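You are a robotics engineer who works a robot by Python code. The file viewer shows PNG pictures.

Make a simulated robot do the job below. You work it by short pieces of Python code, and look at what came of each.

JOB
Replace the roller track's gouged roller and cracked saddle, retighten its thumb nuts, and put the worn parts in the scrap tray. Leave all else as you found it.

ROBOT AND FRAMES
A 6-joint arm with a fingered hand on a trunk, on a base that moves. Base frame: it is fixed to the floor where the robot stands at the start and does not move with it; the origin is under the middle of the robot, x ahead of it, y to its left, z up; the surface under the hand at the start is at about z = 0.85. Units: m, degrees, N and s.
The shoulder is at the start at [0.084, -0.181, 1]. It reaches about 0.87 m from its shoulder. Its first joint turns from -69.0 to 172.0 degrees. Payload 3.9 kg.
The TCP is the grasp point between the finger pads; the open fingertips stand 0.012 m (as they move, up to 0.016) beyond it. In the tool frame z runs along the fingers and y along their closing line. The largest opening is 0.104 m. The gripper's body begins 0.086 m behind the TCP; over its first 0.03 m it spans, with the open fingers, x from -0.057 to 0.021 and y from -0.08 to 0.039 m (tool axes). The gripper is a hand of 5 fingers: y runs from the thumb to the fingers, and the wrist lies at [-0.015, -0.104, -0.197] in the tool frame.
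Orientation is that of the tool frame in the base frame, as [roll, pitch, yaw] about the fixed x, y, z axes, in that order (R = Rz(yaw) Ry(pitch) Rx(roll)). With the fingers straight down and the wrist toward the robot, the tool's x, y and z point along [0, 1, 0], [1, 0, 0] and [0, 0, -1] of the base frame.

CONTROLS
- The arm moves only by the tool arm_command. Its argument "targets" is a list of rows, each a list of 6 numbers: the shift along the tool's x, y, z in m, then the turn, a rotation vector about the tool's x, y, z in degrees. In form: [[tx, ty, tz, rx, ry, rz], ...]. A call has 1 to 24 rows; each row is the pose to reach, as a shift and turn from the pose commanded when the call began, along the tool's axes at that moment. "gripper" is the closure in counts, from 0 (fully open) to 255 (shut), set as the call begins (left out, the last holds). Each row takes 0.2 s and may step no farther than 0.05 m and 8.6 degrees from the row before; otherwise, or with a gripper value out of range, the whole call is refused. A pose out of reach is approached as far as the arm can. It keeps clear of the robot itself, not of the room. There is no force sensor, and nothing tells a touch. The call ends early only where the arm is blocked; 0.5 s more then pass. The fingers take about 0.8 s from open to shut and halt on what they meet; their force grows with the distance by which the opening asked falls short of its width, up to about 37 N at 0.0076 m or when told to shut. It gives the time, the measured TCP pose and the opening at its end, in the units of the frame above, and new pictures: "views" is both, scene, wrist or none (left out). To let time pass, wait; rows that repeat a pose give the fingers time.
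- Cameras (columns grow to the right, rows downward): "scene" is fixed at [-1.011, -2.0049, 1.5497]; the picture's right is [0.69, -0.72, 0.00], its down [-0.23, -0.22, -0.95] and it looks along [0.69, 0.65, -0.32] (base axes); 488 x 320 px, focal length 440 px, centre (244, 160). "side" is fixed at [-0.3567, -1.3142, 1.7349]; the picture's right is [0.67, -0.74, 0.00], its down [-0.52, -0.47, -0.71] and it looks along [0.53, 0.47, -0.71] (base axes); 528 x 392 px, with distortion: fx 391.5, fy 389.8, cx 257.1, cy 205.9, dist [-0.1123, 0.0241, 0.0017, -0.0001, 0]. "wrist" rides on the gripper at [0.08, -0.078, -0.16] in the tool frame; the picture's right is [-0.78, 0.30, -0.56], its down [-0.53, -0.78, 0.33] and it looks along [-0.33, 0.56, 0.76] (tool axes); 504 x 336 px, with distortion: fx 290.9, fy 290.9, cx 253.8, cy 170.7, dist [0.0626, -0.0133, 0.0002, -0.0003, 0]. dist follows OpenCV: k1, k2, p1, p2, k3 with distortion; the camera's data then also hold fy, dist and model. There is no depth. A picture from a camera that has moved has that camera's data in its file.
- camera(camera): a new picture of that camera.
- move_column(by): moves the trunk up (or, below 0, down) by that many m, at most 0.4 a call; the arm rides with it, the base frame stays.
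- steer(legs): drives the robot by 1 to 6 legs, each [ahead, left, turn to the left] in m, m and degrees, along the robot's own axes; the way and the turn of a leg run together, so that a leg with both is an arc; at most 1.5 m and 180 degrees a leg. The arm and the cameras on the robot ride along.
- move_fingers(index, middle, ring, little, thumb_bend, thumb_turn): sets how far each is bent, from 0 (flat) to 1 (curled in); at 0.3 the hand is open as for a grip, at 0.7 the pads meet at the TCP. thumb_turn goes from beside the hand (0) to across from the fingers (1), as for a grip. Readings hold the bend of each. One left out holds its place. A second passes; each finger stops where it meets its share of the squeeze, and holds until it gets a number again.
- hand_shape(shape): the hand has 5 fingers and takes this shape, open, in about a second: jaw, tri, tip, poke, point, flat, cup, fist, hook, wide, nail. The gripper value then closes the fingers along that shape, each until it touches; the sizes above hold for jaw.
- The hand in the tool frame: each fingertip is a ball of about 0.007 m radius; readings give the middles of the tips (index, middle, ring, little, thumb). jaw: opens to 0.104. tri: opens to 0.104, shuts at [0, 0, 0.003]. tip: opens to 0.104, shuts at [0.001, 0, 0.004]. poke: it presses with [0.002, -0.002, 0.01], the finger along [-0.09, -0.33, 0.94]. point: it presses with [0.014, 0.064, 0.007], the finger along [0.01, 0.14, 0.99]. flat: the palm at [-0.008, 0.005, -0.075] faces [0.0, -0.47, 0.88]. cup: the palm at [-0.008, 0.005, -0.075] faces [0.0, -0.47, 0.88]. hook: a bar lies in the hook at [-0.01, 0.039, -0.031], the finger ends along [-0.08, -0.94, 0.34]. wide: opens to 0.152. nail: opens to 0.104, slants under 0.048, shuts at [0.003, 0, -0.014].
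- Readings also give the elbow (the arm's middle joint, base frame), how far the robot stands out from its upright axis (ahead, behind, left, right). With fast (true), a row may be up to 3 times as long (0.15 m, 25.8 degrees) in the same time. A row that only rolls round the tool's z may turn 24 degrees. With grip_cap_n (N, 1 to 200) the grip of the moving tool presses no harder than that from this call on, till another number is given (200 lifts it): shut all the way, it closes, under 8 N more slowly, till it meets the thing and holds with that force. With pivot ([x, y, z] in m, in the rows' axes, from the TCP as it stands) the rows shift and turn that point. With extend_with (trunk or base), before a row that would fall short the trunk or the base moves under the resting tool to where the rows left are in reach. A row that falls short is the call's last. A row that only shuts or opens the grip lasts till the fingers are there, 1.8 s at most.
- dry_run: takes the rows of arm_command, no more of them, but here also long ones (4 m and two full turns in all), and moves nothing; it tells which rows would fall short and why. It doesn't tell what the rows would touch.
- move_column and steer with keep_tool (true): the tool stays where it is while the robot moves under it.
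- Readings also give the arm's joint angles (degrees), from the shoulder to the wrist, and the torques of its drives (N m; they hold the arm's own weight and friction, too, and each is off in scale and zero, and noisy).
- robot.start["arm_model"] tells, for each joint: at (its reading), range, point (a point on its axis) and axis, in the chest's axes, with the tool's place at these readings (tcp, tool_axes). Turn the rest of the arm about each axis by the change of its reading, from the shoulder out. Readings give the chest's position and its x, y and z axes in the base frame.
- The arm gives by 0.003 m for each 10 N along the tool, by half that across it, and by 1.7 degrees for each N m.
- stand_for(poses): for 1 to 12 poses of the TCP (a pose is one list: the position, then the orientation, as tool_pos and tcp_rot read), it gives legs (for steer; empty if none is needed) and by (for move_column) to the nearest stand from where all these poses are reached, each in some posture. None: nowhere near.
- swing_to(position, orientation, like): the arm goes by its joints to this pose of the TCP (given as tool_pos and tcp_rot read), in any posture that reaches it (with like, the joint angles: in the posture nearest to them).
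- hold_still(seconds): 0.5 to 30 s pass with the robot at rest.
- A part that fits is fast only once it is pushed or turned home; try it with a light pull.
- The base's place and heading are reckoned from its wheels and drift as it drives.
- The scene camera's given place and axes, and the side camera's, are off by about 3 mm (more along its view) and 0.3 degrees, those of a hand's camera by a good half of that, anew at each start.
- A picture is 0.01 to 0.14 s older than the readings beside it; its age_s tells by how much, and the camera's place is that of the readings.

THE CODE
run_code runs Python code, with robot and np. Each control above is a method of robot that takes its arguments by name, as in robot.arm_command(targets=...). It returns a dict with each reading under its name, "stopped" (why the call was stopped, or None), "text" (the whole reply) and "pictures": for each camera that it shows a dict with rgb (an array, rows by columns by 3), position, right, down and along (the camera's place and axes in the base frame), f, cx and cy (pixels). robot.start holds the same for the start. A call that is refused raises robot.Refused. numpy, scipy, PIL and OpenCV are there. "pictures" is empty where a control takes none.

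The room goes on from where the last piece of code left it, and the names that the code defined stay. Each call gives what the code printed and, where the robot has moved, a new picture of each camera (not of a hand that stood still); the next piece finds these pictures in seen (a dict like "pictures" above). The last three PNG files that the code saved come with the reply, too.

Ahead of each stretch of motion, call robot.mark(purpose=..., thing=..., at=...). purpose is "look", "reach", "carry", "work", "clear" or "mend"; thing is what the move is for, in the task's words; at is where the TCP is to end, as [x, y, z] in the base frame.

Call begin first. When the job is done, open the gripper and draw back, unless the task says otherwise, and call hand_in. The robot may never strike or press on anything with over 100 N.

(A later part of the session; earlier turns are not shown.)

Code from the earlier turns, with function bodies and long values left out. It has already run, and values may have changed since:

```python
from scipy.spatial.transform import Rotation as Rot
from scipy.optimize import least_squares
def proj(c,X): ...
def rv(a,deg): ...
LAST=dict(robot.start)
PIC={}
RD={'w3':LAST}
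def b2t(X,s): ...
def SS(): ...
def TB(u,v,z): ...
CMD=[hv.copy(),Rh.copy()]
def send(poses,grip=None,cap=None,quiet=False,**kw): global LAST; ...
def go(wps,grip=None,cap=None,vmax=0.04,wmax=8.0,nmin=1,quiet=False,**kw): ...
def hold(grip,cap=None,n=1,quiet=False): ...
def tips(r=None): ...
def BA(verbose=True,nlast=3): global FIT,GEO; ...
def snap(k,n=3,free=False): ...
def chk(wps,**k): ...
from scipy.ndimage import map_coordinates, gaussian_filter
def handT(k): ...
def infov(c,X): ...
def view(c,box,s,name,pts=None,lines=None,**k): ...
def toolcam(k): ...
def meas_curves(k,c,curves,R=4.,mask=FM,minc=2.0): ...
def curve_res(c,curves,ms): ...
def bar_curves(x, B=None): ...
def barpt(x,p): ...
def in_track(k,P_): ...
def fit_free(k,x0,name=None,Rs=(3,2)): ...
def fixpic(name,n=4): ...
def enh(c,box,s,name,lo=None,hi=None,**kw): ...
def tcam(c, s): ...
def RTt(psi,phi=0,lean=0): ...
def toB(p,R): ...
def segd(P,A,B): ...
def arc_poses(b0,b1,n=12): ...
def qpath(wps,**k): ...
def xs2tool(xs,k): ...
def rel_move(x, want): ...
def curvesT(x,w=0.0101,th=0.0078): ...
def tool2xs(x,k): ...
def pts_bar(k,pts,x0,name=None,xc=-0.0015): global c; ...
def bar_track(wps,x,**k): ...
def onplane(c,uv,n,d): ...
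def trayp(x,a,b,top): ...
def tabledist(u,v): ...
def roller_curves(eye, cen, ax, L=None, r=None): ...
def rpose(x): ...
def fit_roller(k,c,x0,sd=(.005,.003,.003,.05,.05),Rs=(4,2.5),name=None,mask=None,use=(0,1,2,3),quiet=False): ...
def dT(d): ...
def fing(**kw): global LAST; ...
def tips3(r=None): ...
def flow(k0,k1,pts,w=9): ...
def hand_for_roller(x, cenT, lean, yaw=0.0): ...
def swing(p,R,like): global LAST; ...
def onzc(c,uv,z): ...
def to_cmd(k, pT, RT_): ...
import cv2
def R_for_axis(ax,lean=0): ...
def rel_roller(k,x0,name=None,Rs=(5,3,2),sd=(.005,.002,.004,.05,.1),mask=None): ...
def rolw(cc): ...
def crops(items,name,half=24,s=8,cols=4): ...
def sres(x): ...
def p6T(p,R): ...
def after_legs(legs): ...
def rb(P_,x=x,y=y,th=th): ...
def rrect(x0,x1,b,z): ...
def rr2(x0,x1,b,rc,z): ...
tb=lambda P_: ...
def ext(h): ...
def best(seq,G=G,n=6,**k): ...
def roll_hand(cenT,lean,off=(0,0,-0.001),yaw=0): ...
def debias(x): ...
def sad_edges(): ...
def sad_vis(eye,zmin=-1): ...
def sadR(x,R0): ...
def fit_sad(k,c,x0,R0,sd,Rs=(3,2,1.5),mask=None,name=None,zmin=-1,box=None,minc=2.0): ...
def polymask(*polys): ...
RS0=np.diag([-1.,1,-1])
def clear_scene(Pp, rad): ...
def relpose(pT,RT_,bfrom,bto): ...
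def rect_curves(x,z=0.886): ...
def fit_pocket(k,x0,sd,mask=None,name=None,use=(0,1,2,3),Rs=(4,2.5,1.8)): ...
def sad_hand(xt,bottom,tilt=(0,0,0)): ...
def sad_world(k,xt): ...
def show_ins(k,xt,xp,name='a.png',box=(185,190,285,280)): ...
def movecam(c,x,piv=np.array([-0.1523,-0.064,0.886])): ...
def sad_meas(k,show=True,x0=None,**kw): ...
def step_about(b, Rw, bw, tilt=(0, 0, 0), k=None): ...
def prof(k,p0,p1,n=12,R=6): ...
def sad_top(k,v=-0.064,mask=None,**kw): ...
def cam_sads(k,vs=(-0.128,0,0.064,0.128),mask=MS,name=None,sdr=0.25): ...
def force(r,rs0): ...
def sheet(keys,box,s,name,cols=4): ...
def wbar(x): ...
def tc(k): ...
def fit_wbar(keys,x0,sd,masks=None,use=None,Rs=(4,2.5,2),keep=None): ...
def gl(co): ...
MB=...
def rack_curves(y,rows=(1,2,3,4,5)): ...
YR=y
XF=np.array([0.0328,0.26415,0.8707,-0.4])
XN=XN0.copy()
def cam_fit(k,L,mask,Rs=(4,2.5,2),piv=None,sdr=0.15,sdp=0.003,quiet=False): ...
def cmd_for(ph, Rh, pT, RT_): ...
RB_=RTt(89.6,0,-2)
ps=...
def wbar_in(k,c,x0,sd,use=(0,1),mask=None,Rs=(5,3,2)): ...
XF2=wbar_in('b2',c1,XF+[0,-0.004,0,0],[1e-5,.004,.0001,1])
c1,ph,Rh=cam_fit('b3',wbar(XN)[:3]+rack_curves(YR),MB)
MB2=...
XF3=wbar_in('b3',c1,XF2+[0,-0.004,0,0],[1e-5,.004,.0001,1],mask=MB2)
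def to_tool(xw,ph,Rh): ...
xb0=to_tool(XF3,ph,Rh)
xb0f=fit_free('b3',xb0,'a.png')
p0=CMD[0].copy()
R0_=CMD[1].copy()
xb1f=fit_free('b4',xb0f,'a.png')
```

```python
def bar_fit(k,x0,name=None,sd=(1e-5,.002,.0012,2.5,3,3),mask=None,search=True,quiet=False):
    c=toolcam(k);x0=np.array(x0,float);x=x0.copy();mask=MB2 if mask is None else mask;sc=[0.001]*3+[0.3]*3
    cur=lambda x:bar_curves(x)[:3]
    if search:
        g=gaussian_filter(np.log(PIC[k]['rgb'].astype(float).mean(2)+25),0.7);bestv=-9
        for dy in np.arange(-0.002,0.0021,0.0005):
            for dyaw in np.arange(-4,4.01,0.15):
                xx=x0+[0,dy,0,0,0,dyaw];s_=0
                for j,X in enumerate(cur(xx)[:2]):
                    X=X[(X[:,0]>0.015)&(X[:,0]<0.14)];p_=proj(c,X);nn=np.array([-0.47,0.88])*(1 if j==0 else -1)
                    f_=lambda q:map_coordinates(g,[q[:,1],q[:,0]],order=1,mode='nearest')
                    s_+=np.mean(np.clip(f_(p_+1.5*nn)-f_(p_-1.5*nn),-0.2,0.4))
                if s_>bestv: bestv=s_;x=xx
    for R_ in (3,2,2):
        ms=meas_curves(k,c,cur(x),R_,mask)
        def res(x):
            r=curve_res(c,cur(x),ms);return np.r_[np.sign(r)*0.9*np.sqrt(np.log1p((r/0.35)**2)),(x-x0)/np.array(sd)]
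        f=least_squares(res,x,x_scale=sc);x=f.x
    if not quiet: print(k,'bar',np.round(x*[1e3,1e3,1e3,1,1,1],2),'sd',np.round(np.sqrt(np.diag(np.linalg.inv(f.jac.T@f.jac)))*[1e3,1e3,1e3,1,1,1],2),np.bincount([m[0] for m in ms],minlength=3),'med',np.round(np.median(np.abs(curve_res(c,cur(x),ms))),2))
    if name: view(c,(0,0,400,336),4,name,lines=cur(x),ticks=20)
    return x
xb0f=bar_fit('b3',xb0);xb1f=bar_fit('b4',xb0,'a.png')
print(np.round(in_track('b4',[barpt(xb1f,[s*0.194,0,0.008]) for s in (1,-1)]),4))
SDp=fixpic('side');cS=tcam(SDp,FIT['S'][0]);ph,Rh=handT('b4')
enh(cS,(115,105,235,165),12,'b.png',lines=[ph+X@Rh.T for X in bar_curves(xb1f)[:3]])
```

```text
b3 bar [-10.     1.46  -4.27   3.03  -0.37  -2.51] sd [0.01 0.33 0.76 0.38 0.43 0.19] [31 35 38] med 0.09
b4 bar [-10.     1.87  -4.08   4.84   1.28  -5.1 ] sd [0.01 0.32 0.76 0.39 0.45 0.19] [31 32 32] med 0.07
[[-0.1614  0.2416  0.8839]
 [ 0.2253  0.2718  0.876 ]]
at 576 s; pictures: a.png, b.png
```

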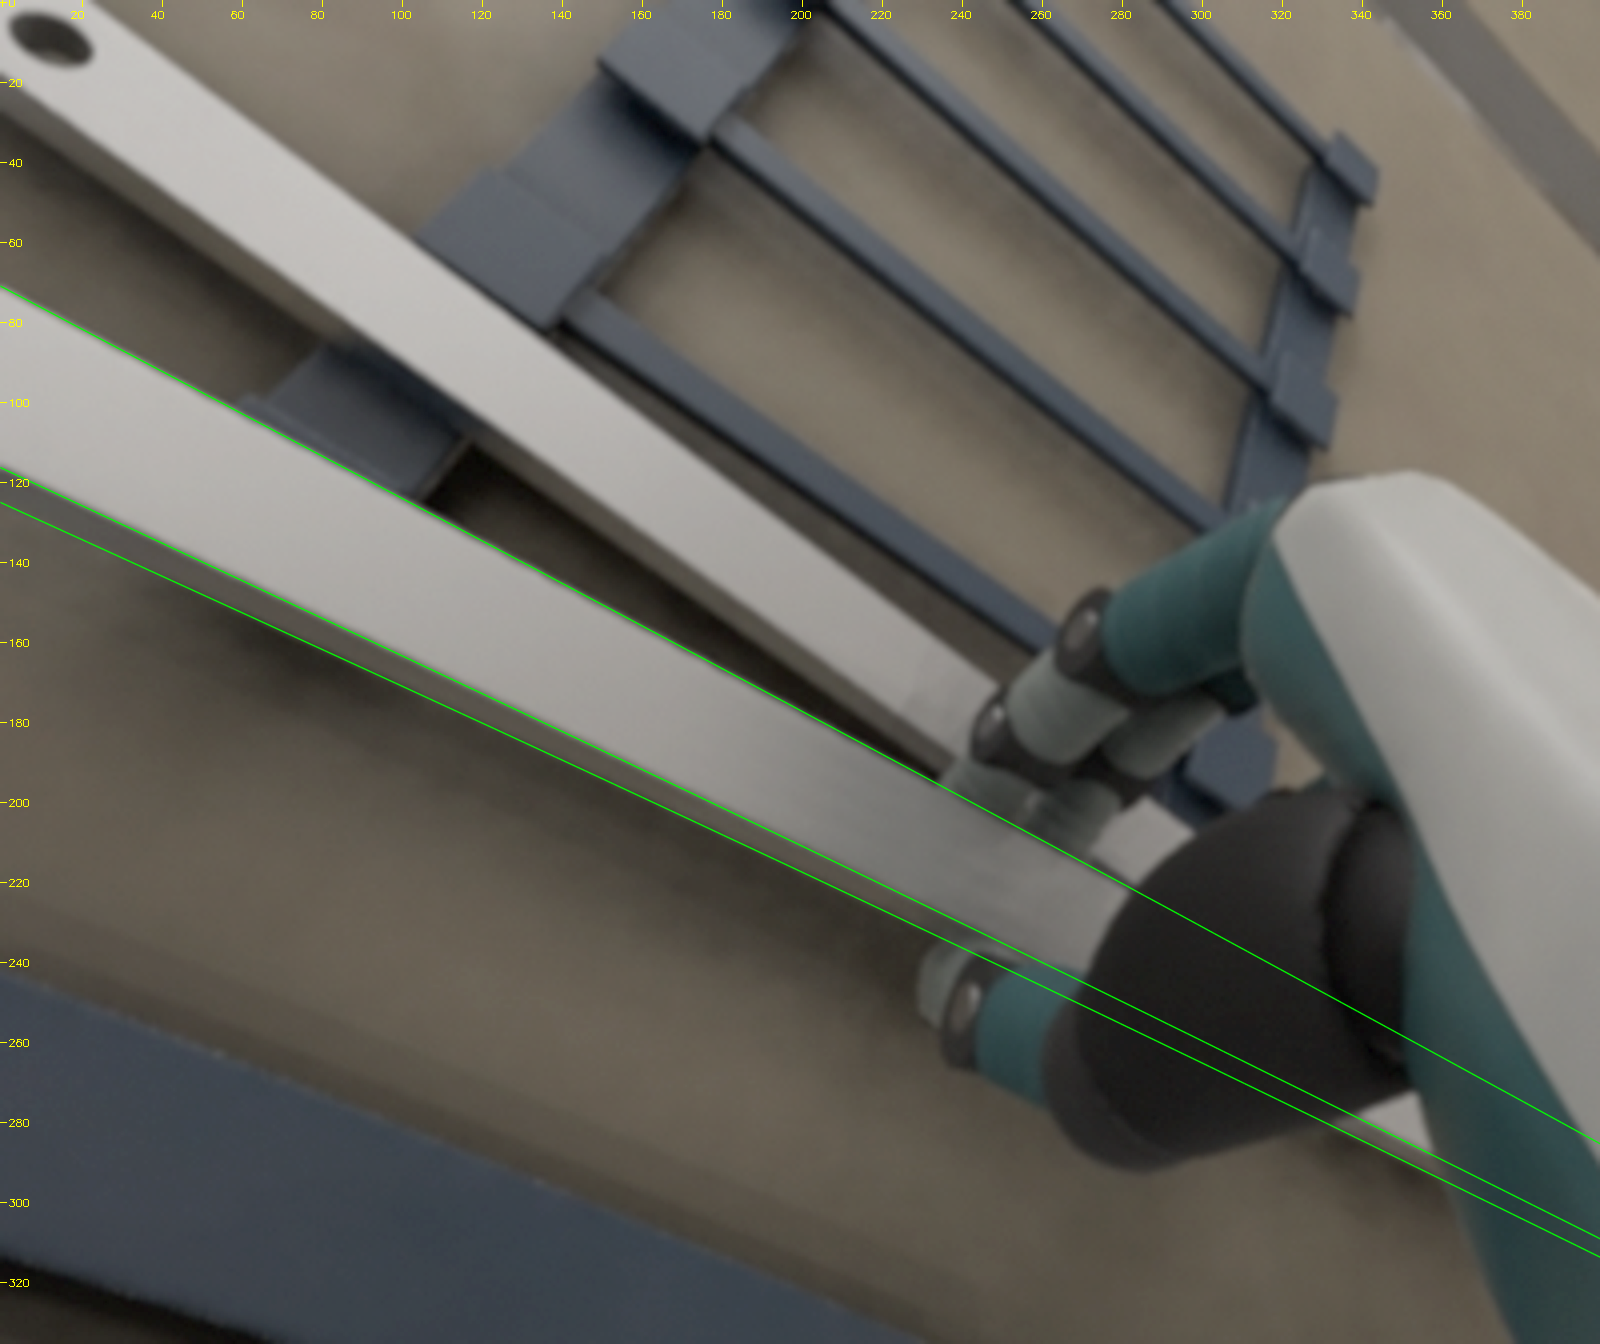

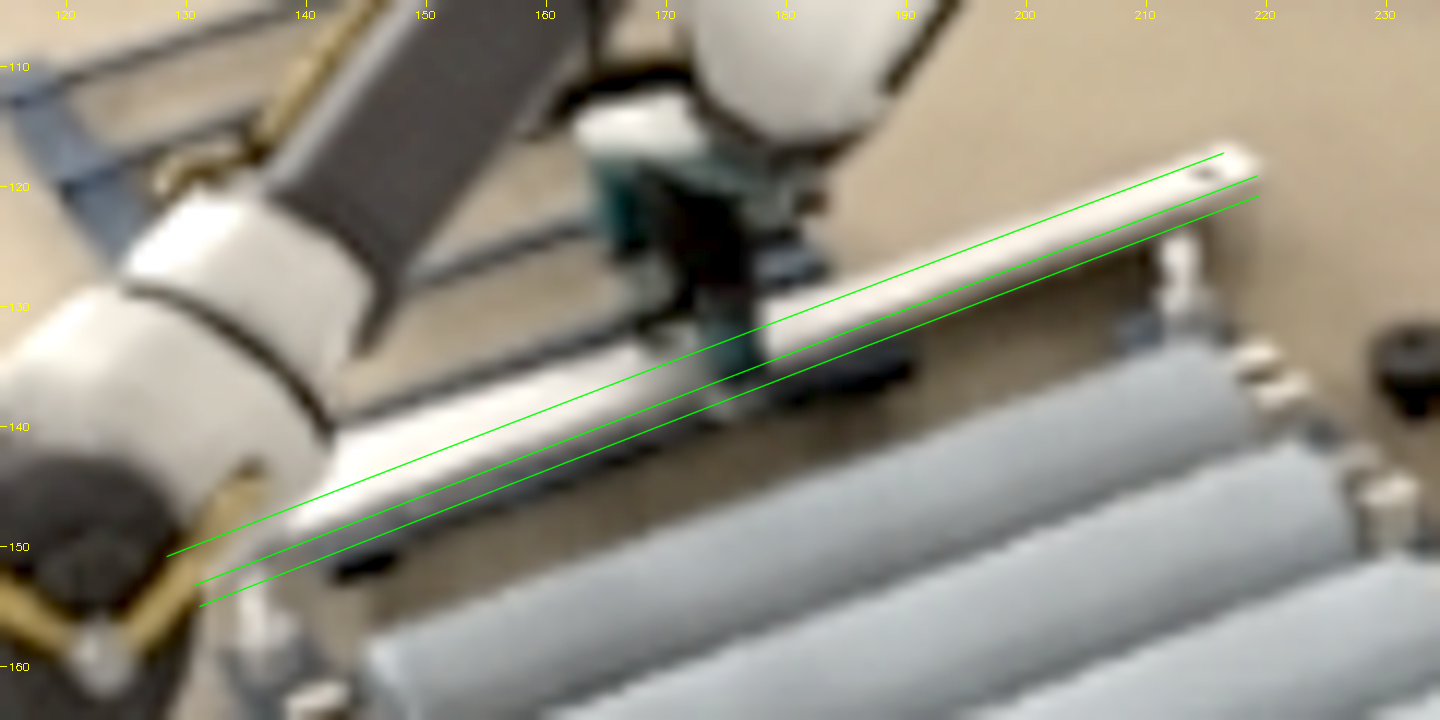

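```python
BIAS=xb0f-xb0
def bar_hand(xb,cen,psi,pitch=0,roll=0):
    Rw=RTt(psi,pitch,roll);Rb=Rot.from_euler('xyz',xb[3:],degrees=True).as_matrix();Rh=Rw@Rb.T
    return np.array(cen,float)-Rh@xb[:3],Rh
xb=xb1f-BIAS;print(np.round(xb*[1e3,1e3,1e3,1,1,1],2))
ph,Rh=handT('b4');off=b2t(CMD[0],SS())-b2t(LAST['tool_pos'],SS());off[:2]=0;print(off)
wT=[bar_hand(xb,cen,psi) for cen,psi in (([0.033,0.256,0.92],93),([0.036,0.245,0.955],88),([0.06,0.18,0.958],50),([0.12,0.09,0.958],15),([0.149,0.02,0.955],2),([0.1523,0.0,0.9445],0))]
wps=[toB(p_+off,R_) for p_,R_ in wT];print(chk(wps),np.array(qpath(wps)).max(0).round())
go(wps,vmax=0.025,wmax=6);snap('b5',n=4,free=True);print(tips()*1e3,LAST['grip_width'])
xb2f=bar_fit('b5',xb1f,'a.png');xb=xb2f-BIAS
print(np.round(in_track('b5',[barpt(xb,[s*0.178,0,0.008]) for s in (1,-1)]),4))
```

```text
[-10.     2.41  -2.67   3.95   1.66  -5.22]
[ 0.      0.     -0.0028]
{'margin': 26.2, 'elbow': -0.066, 'err': 0.0, 'q': [11.0, 22.0, 93.0, -3.0, -72.0, 37.0]} [ 20.  22.   0. 108.  36. -72.  37.]
t 580.4 stop None dp mm [-1.4 -1.   1.9] dr [ 0.5 -0.1  0.2] w 0.016 at [0.1499 0.0087 0.9406]
[[  8.8  15.2   3.2]
 [ -8.3  17.    3.5]
 [  0.4 -13.9   2.6]] 0.016
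b5 bar [-10.     1.4   -2.28   2.31   2.16  -3.39] sd [0.01 0.37 0.85 0.43 0.48 0.21] [32 36 34] med 0.14
[[ 0.1562  0.1767  0.9373]
 [ 0.1469 -0.1791  0.9289]]
at 580 s; pictures: scene, wrist, side, a.png
```

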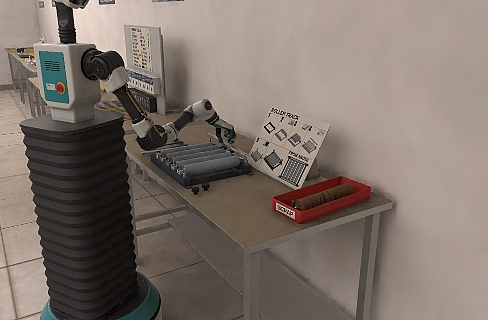

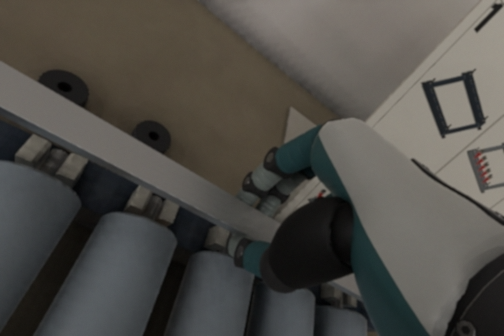

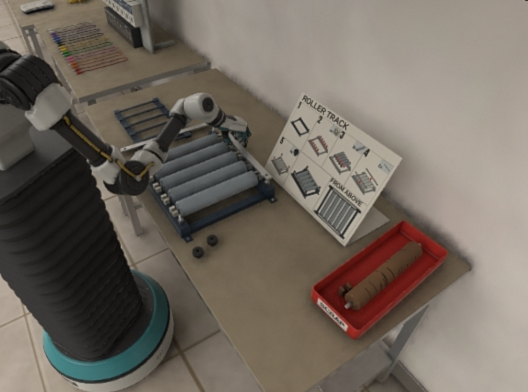

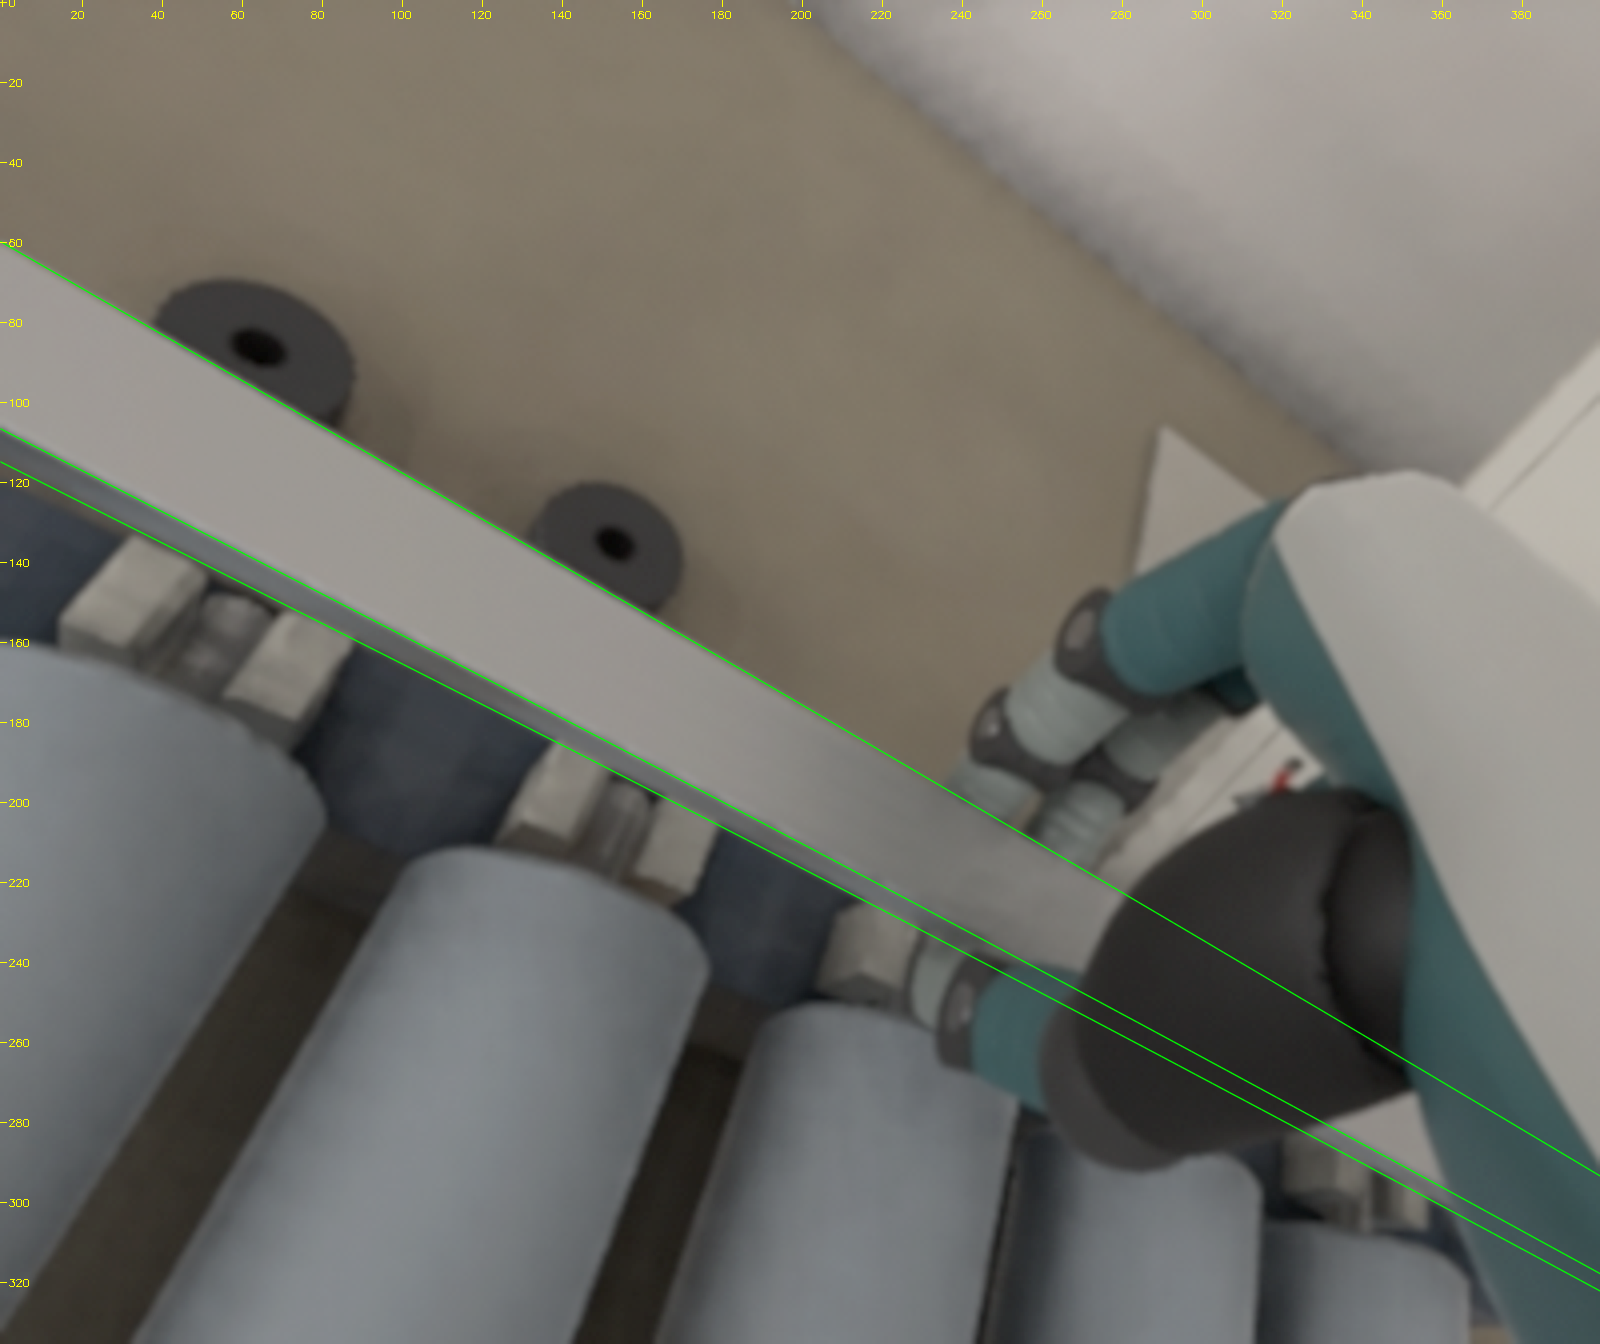

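```python
def bar_mask(k,x,base=None,grow=3):
    c=toolcam(k);m=(MB2 if base is None else base).copy();C=bar_curves(x);ok=infov(c,C[0])&infov(c,C[2])
    P_=np.r_[proj(c,C[0][ok]),proj(c,C[2][ok])[::-1]];mm=np.zeros_like(m);cv2.fillPoly(mm,[np.round(P_).astype(np.int32)],255)
    m[cv2.dilate(mm,np.ones((2*grow+1,2*grow+1),np.uint8))>0]=0;return m
def rail_curves(k,u,zmin=-0.003,vs=(-0.128,-0.064,0,0.064,0.128)):
    e=tc(k)['position'];L=[]
    for v in vs:
        o_=np.array([u,v,0.904]);L+=[o_+X for X in sad_vis(e-o_,zmin)]
    return L
def in_bar(ph,Rh,xb):
    H=np.array([ph+Rh@barpt(xb,[s*0.178,0,0.008]) for s in (1,-1)]);return H
mk=bar_mask('b5',xb2f);L=rail_curves('b5',0.1523)
c1,ph,Rh=cam_fit('b5',L,mk,Rs=(6,4,2.5,2),sdr=0.3,sdp=0.006);print(ph);print(np.round(in_bar(ph,Rh,xb)*1e3,1))
enh(c1,(0,120,190,240),8,'a.png',lines=L,ticks=20);enh(c1,(190,210,380,336),8,'b.png',lines=L,ticks=20)
```

```text
cam [0.98 0.72 0.29] [-0.09 -0.    0.25] sd [0.28 0.18 0.35] [0.18 0.3  0.11] 82
[0.1512 0.0094 0.9402]
[[ 156.4  177.4  937.3]
 [ 148.7 -178.4  929.5]]
at 580 s; pictures: a.png, b.png
```

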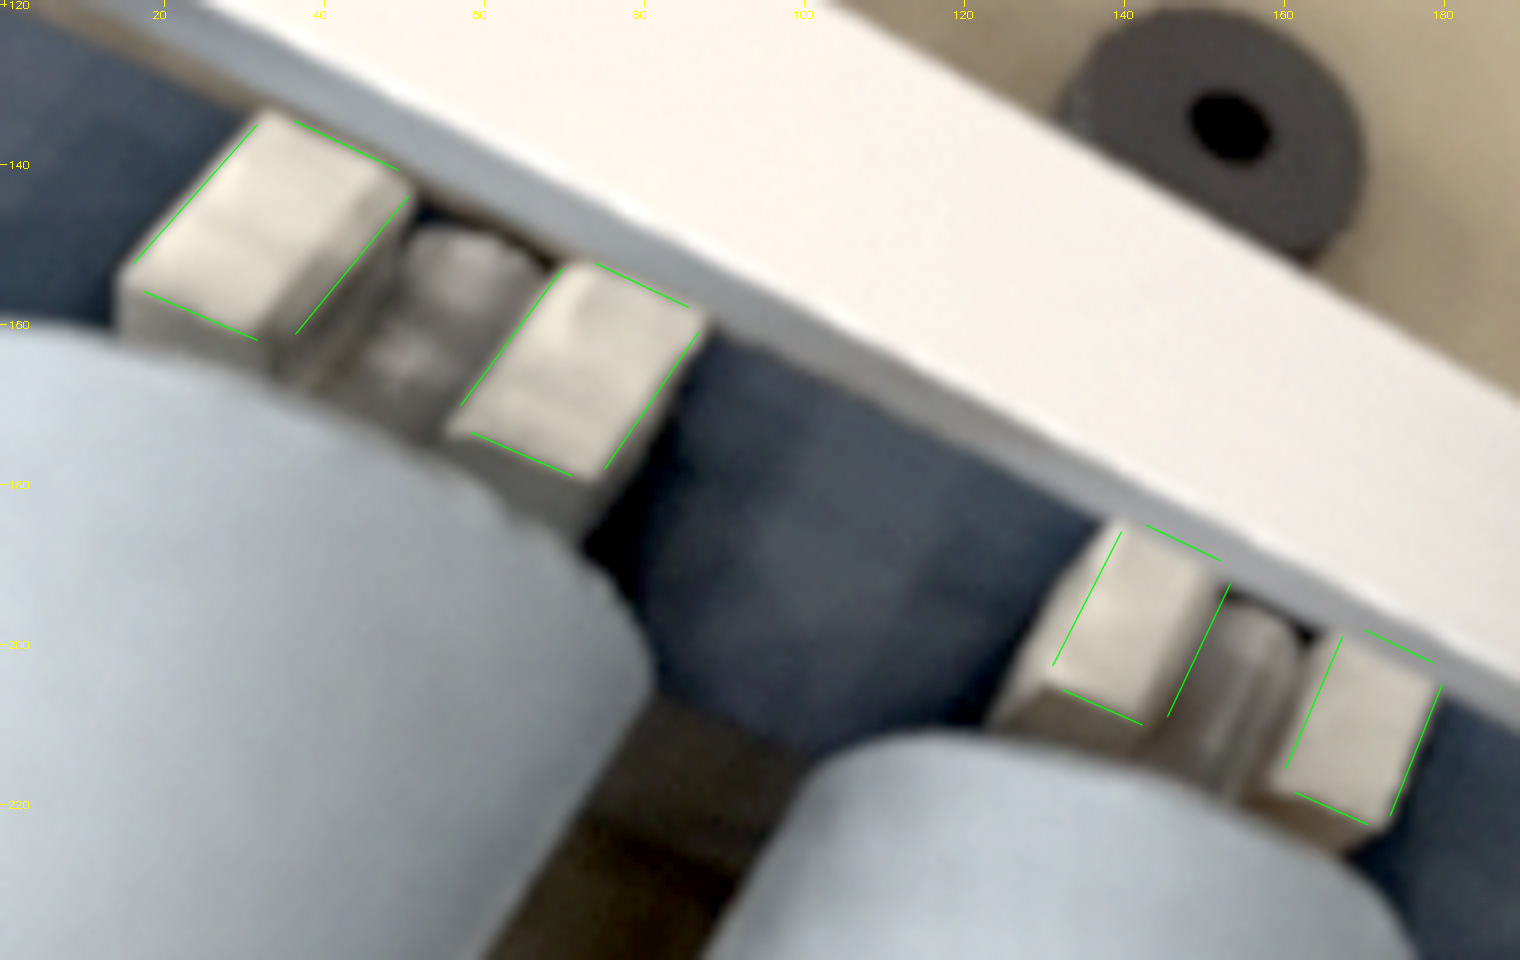

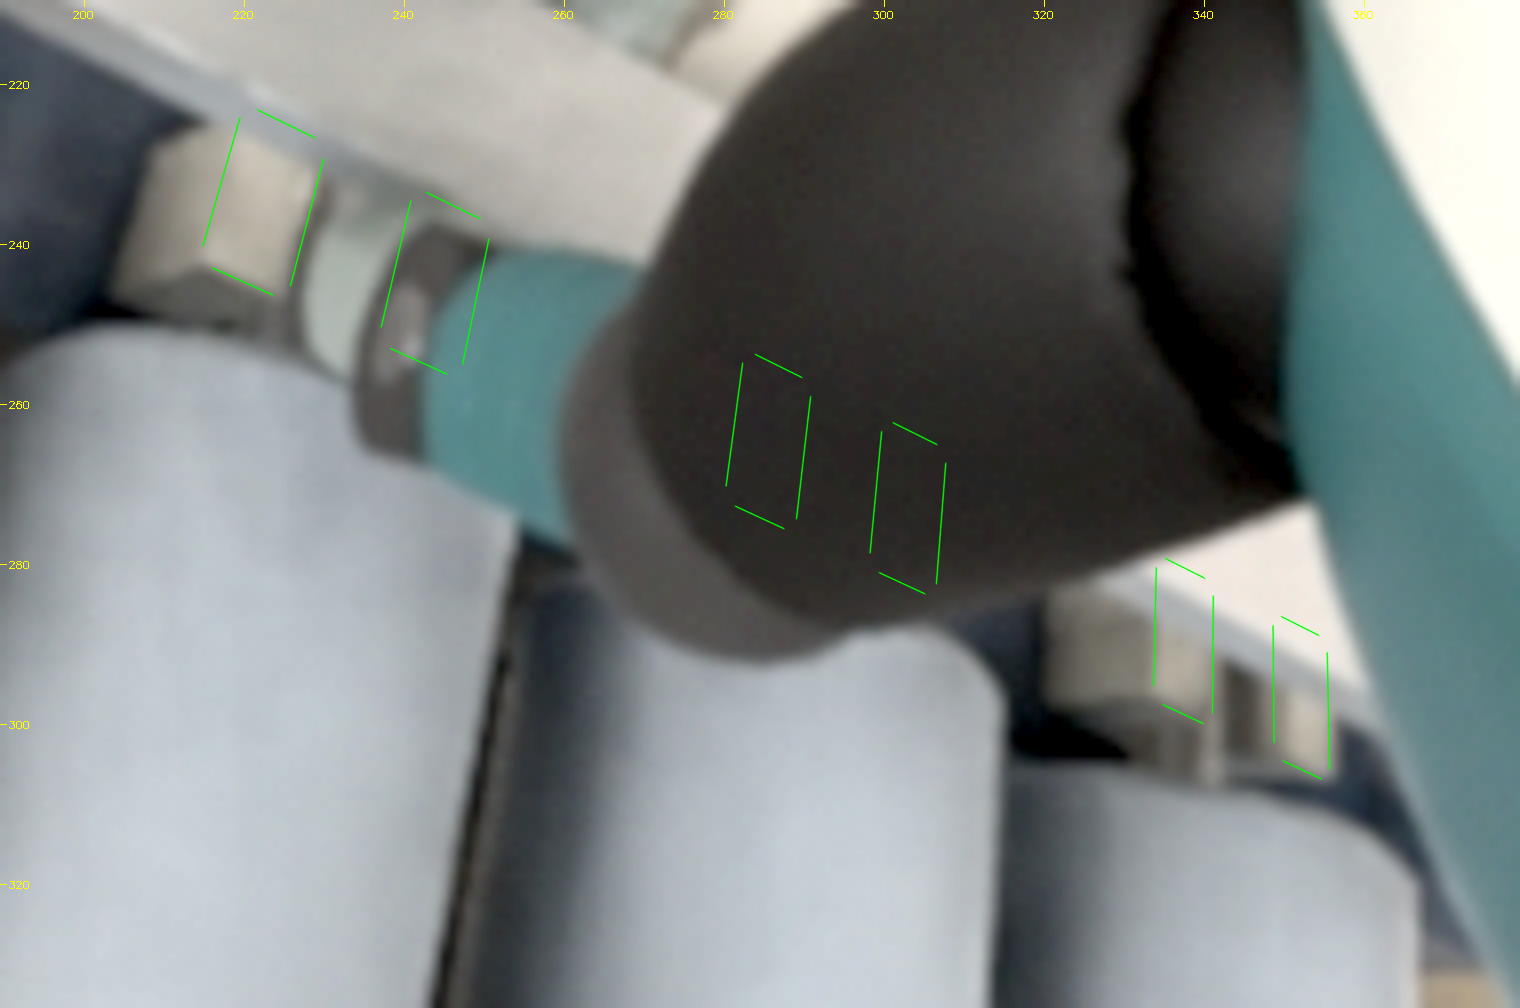

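```python
def full_bar(ph,Rh,xb):
    s=np.linspace(-0.194,0.194,40);o_=np.ones(40);t=np.linspace(0,2*np.pi,13);e=np.linspace(-.01,.01,3)
    C=[np.c_[s,0.01*o_,0*o_],np.c_[s,-0.01*o_,0*o_],np.c_[s,-0.01*o_,0.008*o_]]+[np.c_[sg*0.178+0.0044*np.cos(t),0.0044*np.sin(t),0*t] for sg in (1,-1)]+[np.c_[sg*0.194+0*e,e,z+0*e] for sg in (1,-1) for z in (0,0.008)]
    Rb=Rot.from_euler('xyz',xb[3:],degrees=True).as_matrix();return [ph+(X@Rb.T+xb[:3])@Rh.T for X in C]
def studs(u):
    t=np.linspace(0,2*np.pi,13);return [np.c_[u+r*np.cos(t),v+r*np.sin(t),z+0*t] for v in (0.178,-0.178) for r,z in ((0.003,0.9255),(0.009,0.904))]
cS=tcam(fixpic('side'),FIT['S'][0]);cC=tcam(fixpic('scene'),FIT['S'][0])
enh(cS,(200,105,285,200),13,'a.png',lines=full_bar(ph,Rh,xb)+studs(0.1523));enh(cS,(200,105,285,200),13,'b.png');enh(cC,(195,122,265,177),18,'c.png',lines=full_bar(ph,Rh,xb)+studs(0.1523))
```

```text
at 580 s; pictures: a.png, b.png, c.png
```

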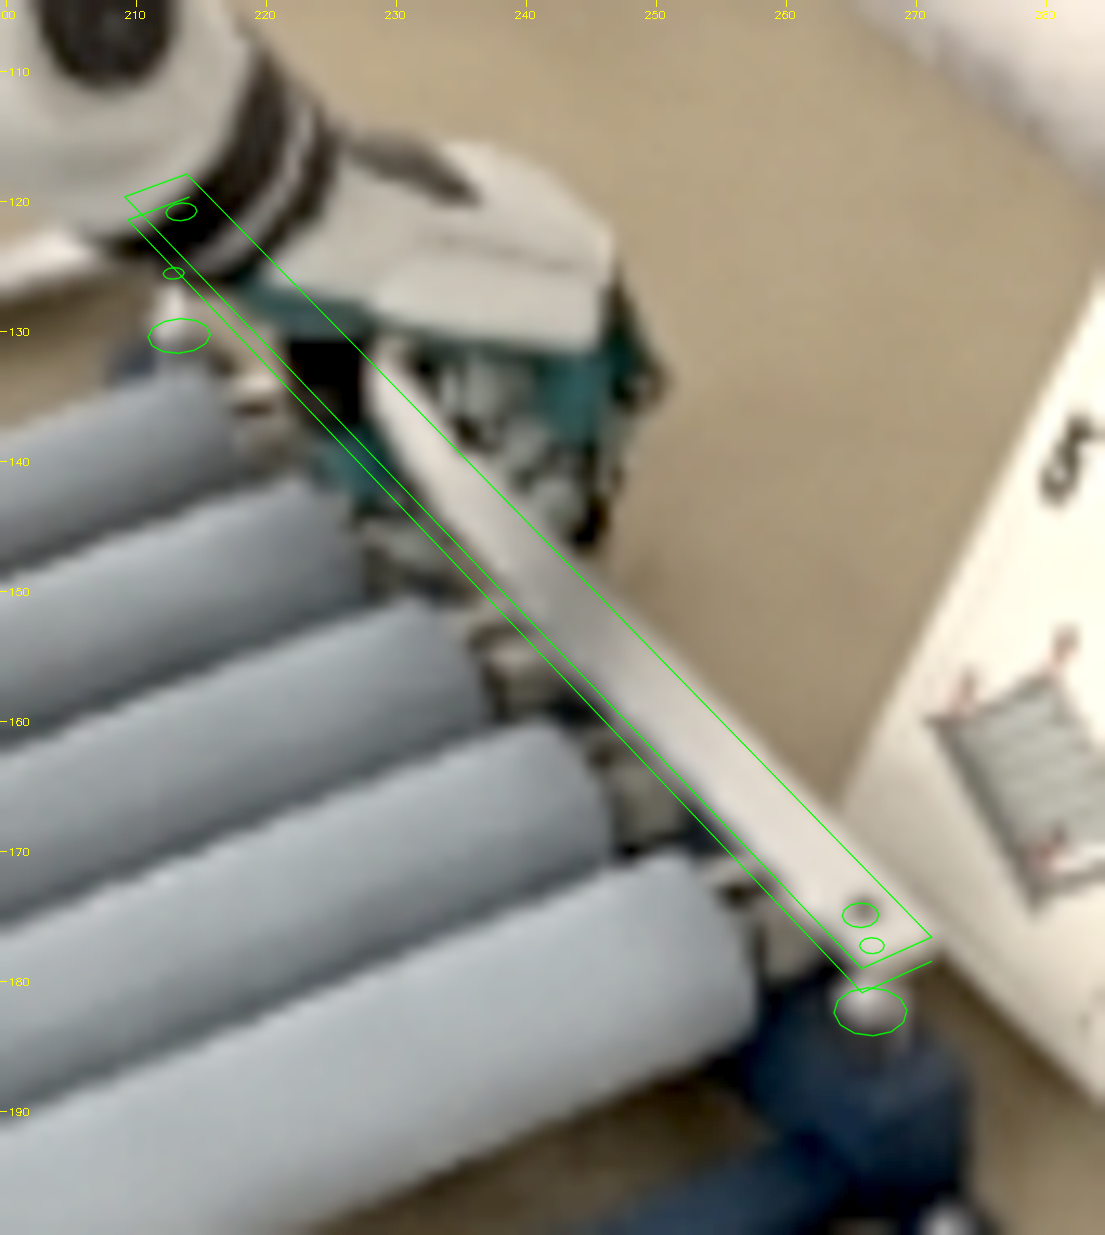

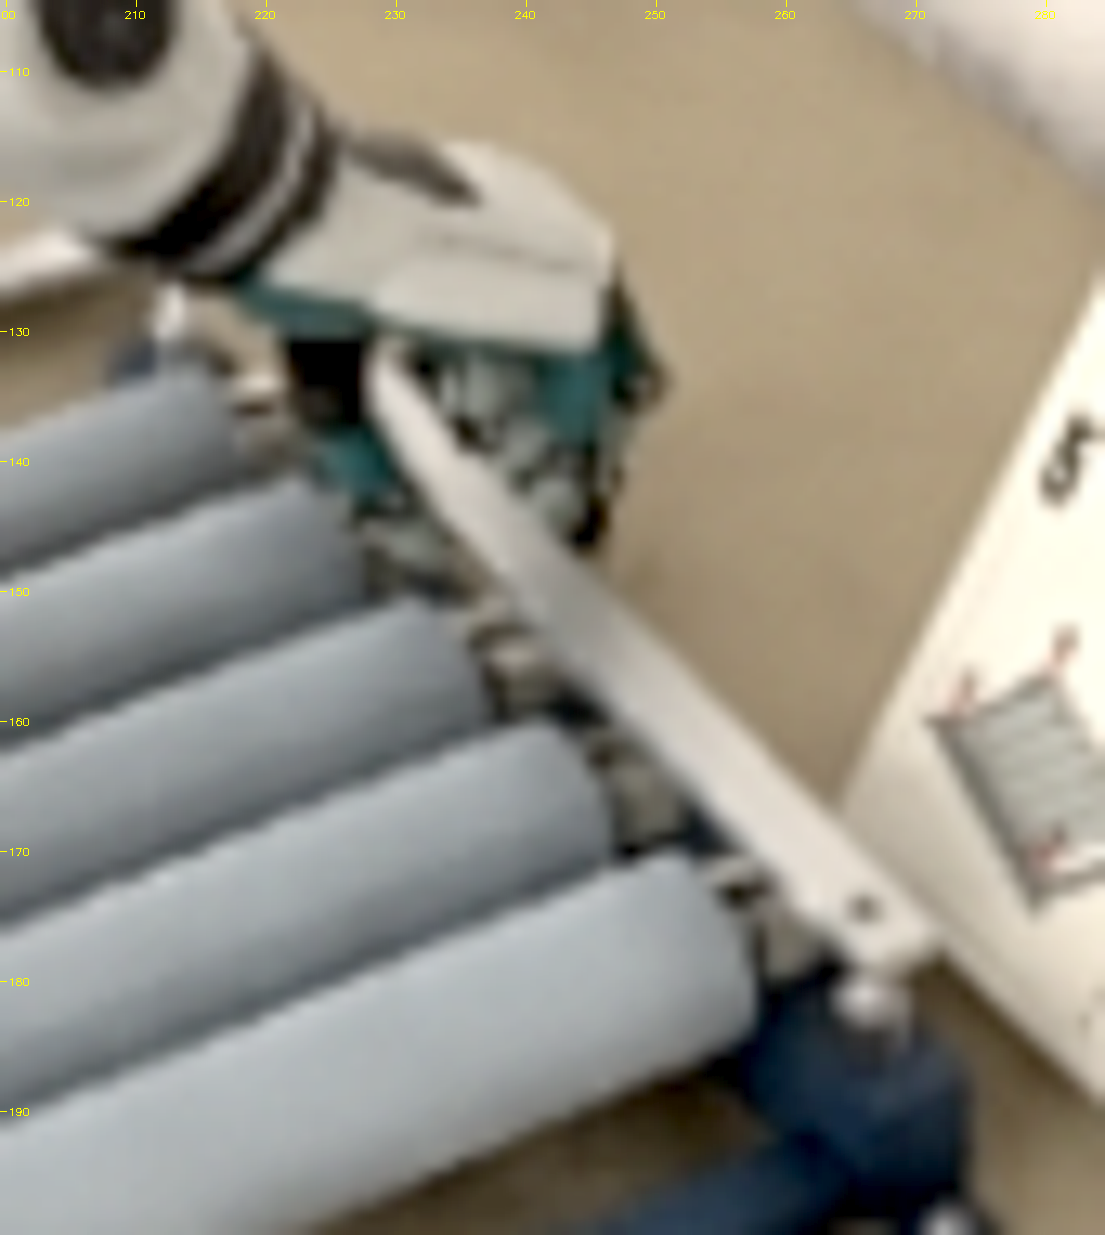

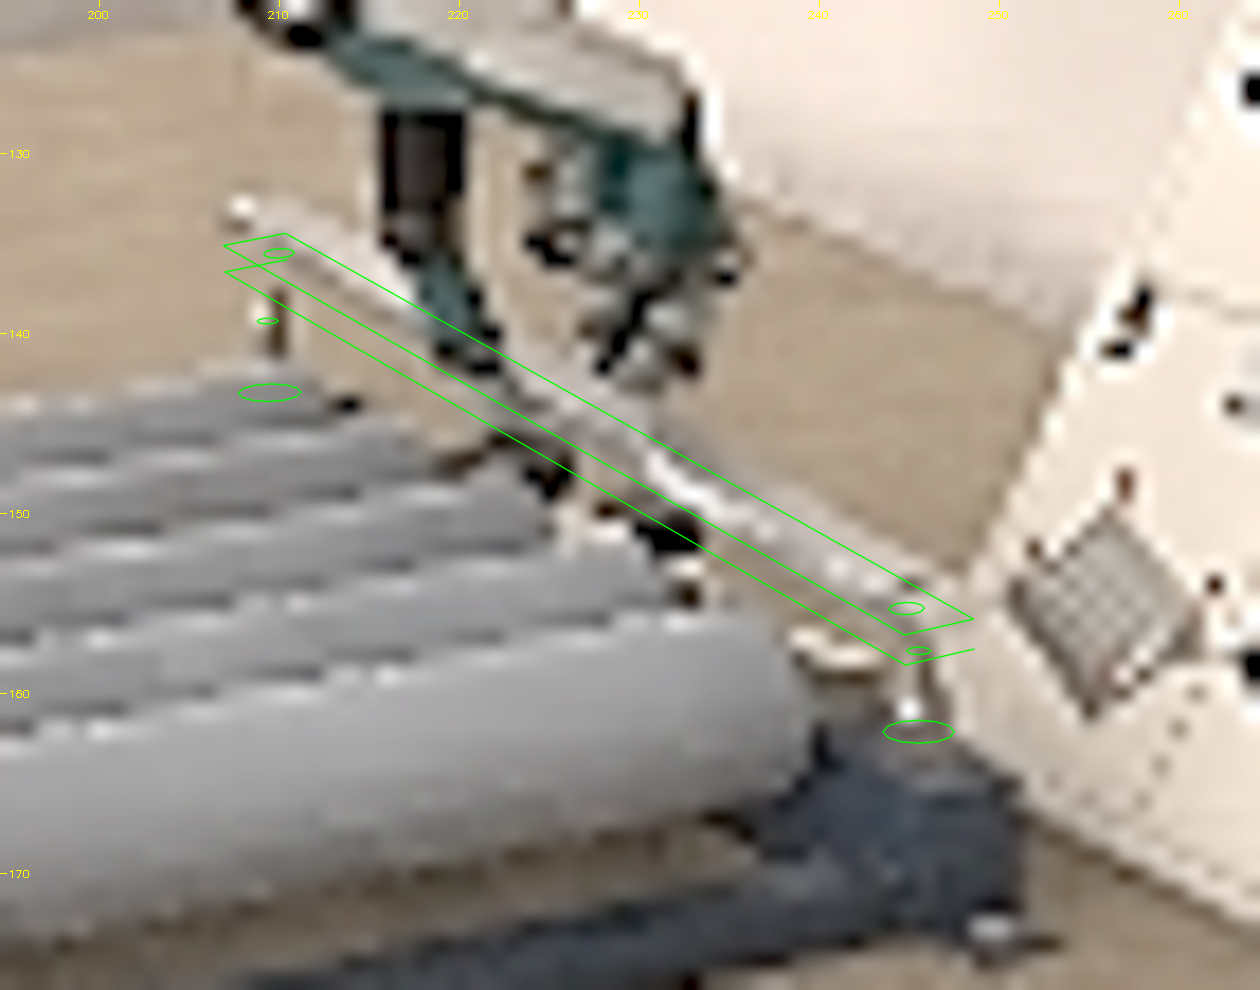

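```python
def bar_meas(k,xprev,u,name=None,**kw):
    xf=bar_fit(k,xprev,name,**kw);xb=xf-BIAS
    c1,ph,Rh=cam_fit(k,rail_curves(k,u),bar_mask(k,xf),Rs=(5,3,2),sdr=0.3,sdp=0.004)
    H=in_bar(ph,Rh,xb);e=(H[:,0]-u)+(H[:,2]-0.9255)*0.4875
    print('hand',np.round(ph*1e3,1),'holes',np.round((H-[[u,0.178,0.9255],[u,-0.178,0.9255]])*1e3,1).tolist(),'lateral if on the stud tops',np.round(e*1e3,1));return xf,xb,ph,Rh
p,R=cmd_for(ph,Rh,*bar_hand(xb,[0.1523,0,0.9285+0.008],0))
go([(p,R)],vmax=0.002,wmax=0.5,nmin=3);snap('b6',n=4,free=True)
xb3f,xb,ph,Rh=bar_meas('b6',xb2f,0.1523,'a.png');print(tips()*1e3)
cS=tcam(fixpic('side',8),FIT['S'][0]);enh(cS,(250,160,285,195),24,'b.png',lines=full_bar(ph,Rh,xb)+studs(0.1523))
```

```text
t 582.4 stop None dp mm [-0.8 -1.5  2.2] dr [ 0.4  0.  -0. ] w 0.016 at [0.1505 0.009  0.9358]
b6 bar [-10.     1.8   -1.32   2.14   2.48  -3.6 ] sd [0.01 0.36 0.84 0.4  0.48 0.21] [32 37 32] med 0.09
cam [ 1.66  1.31 -0.41] [ 0.09 -0.01  0.28] sd [0.24 0.18 0.36] [0.16 0.3  0.09] 66
hand [152.3  11.2 934.6] holes [[1.5, 1.1, 2.7], [2.0, 1.1, 0.2]] lateral if on the stud tops [2.8 2.1]
[[  8.8  15.2   3.2]
 [ -8.3  17.    3.5]
 [  0.4 -13.9   2.6]]
at 582 s; pictures: scene, wrist, side, a.png, b.png
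```

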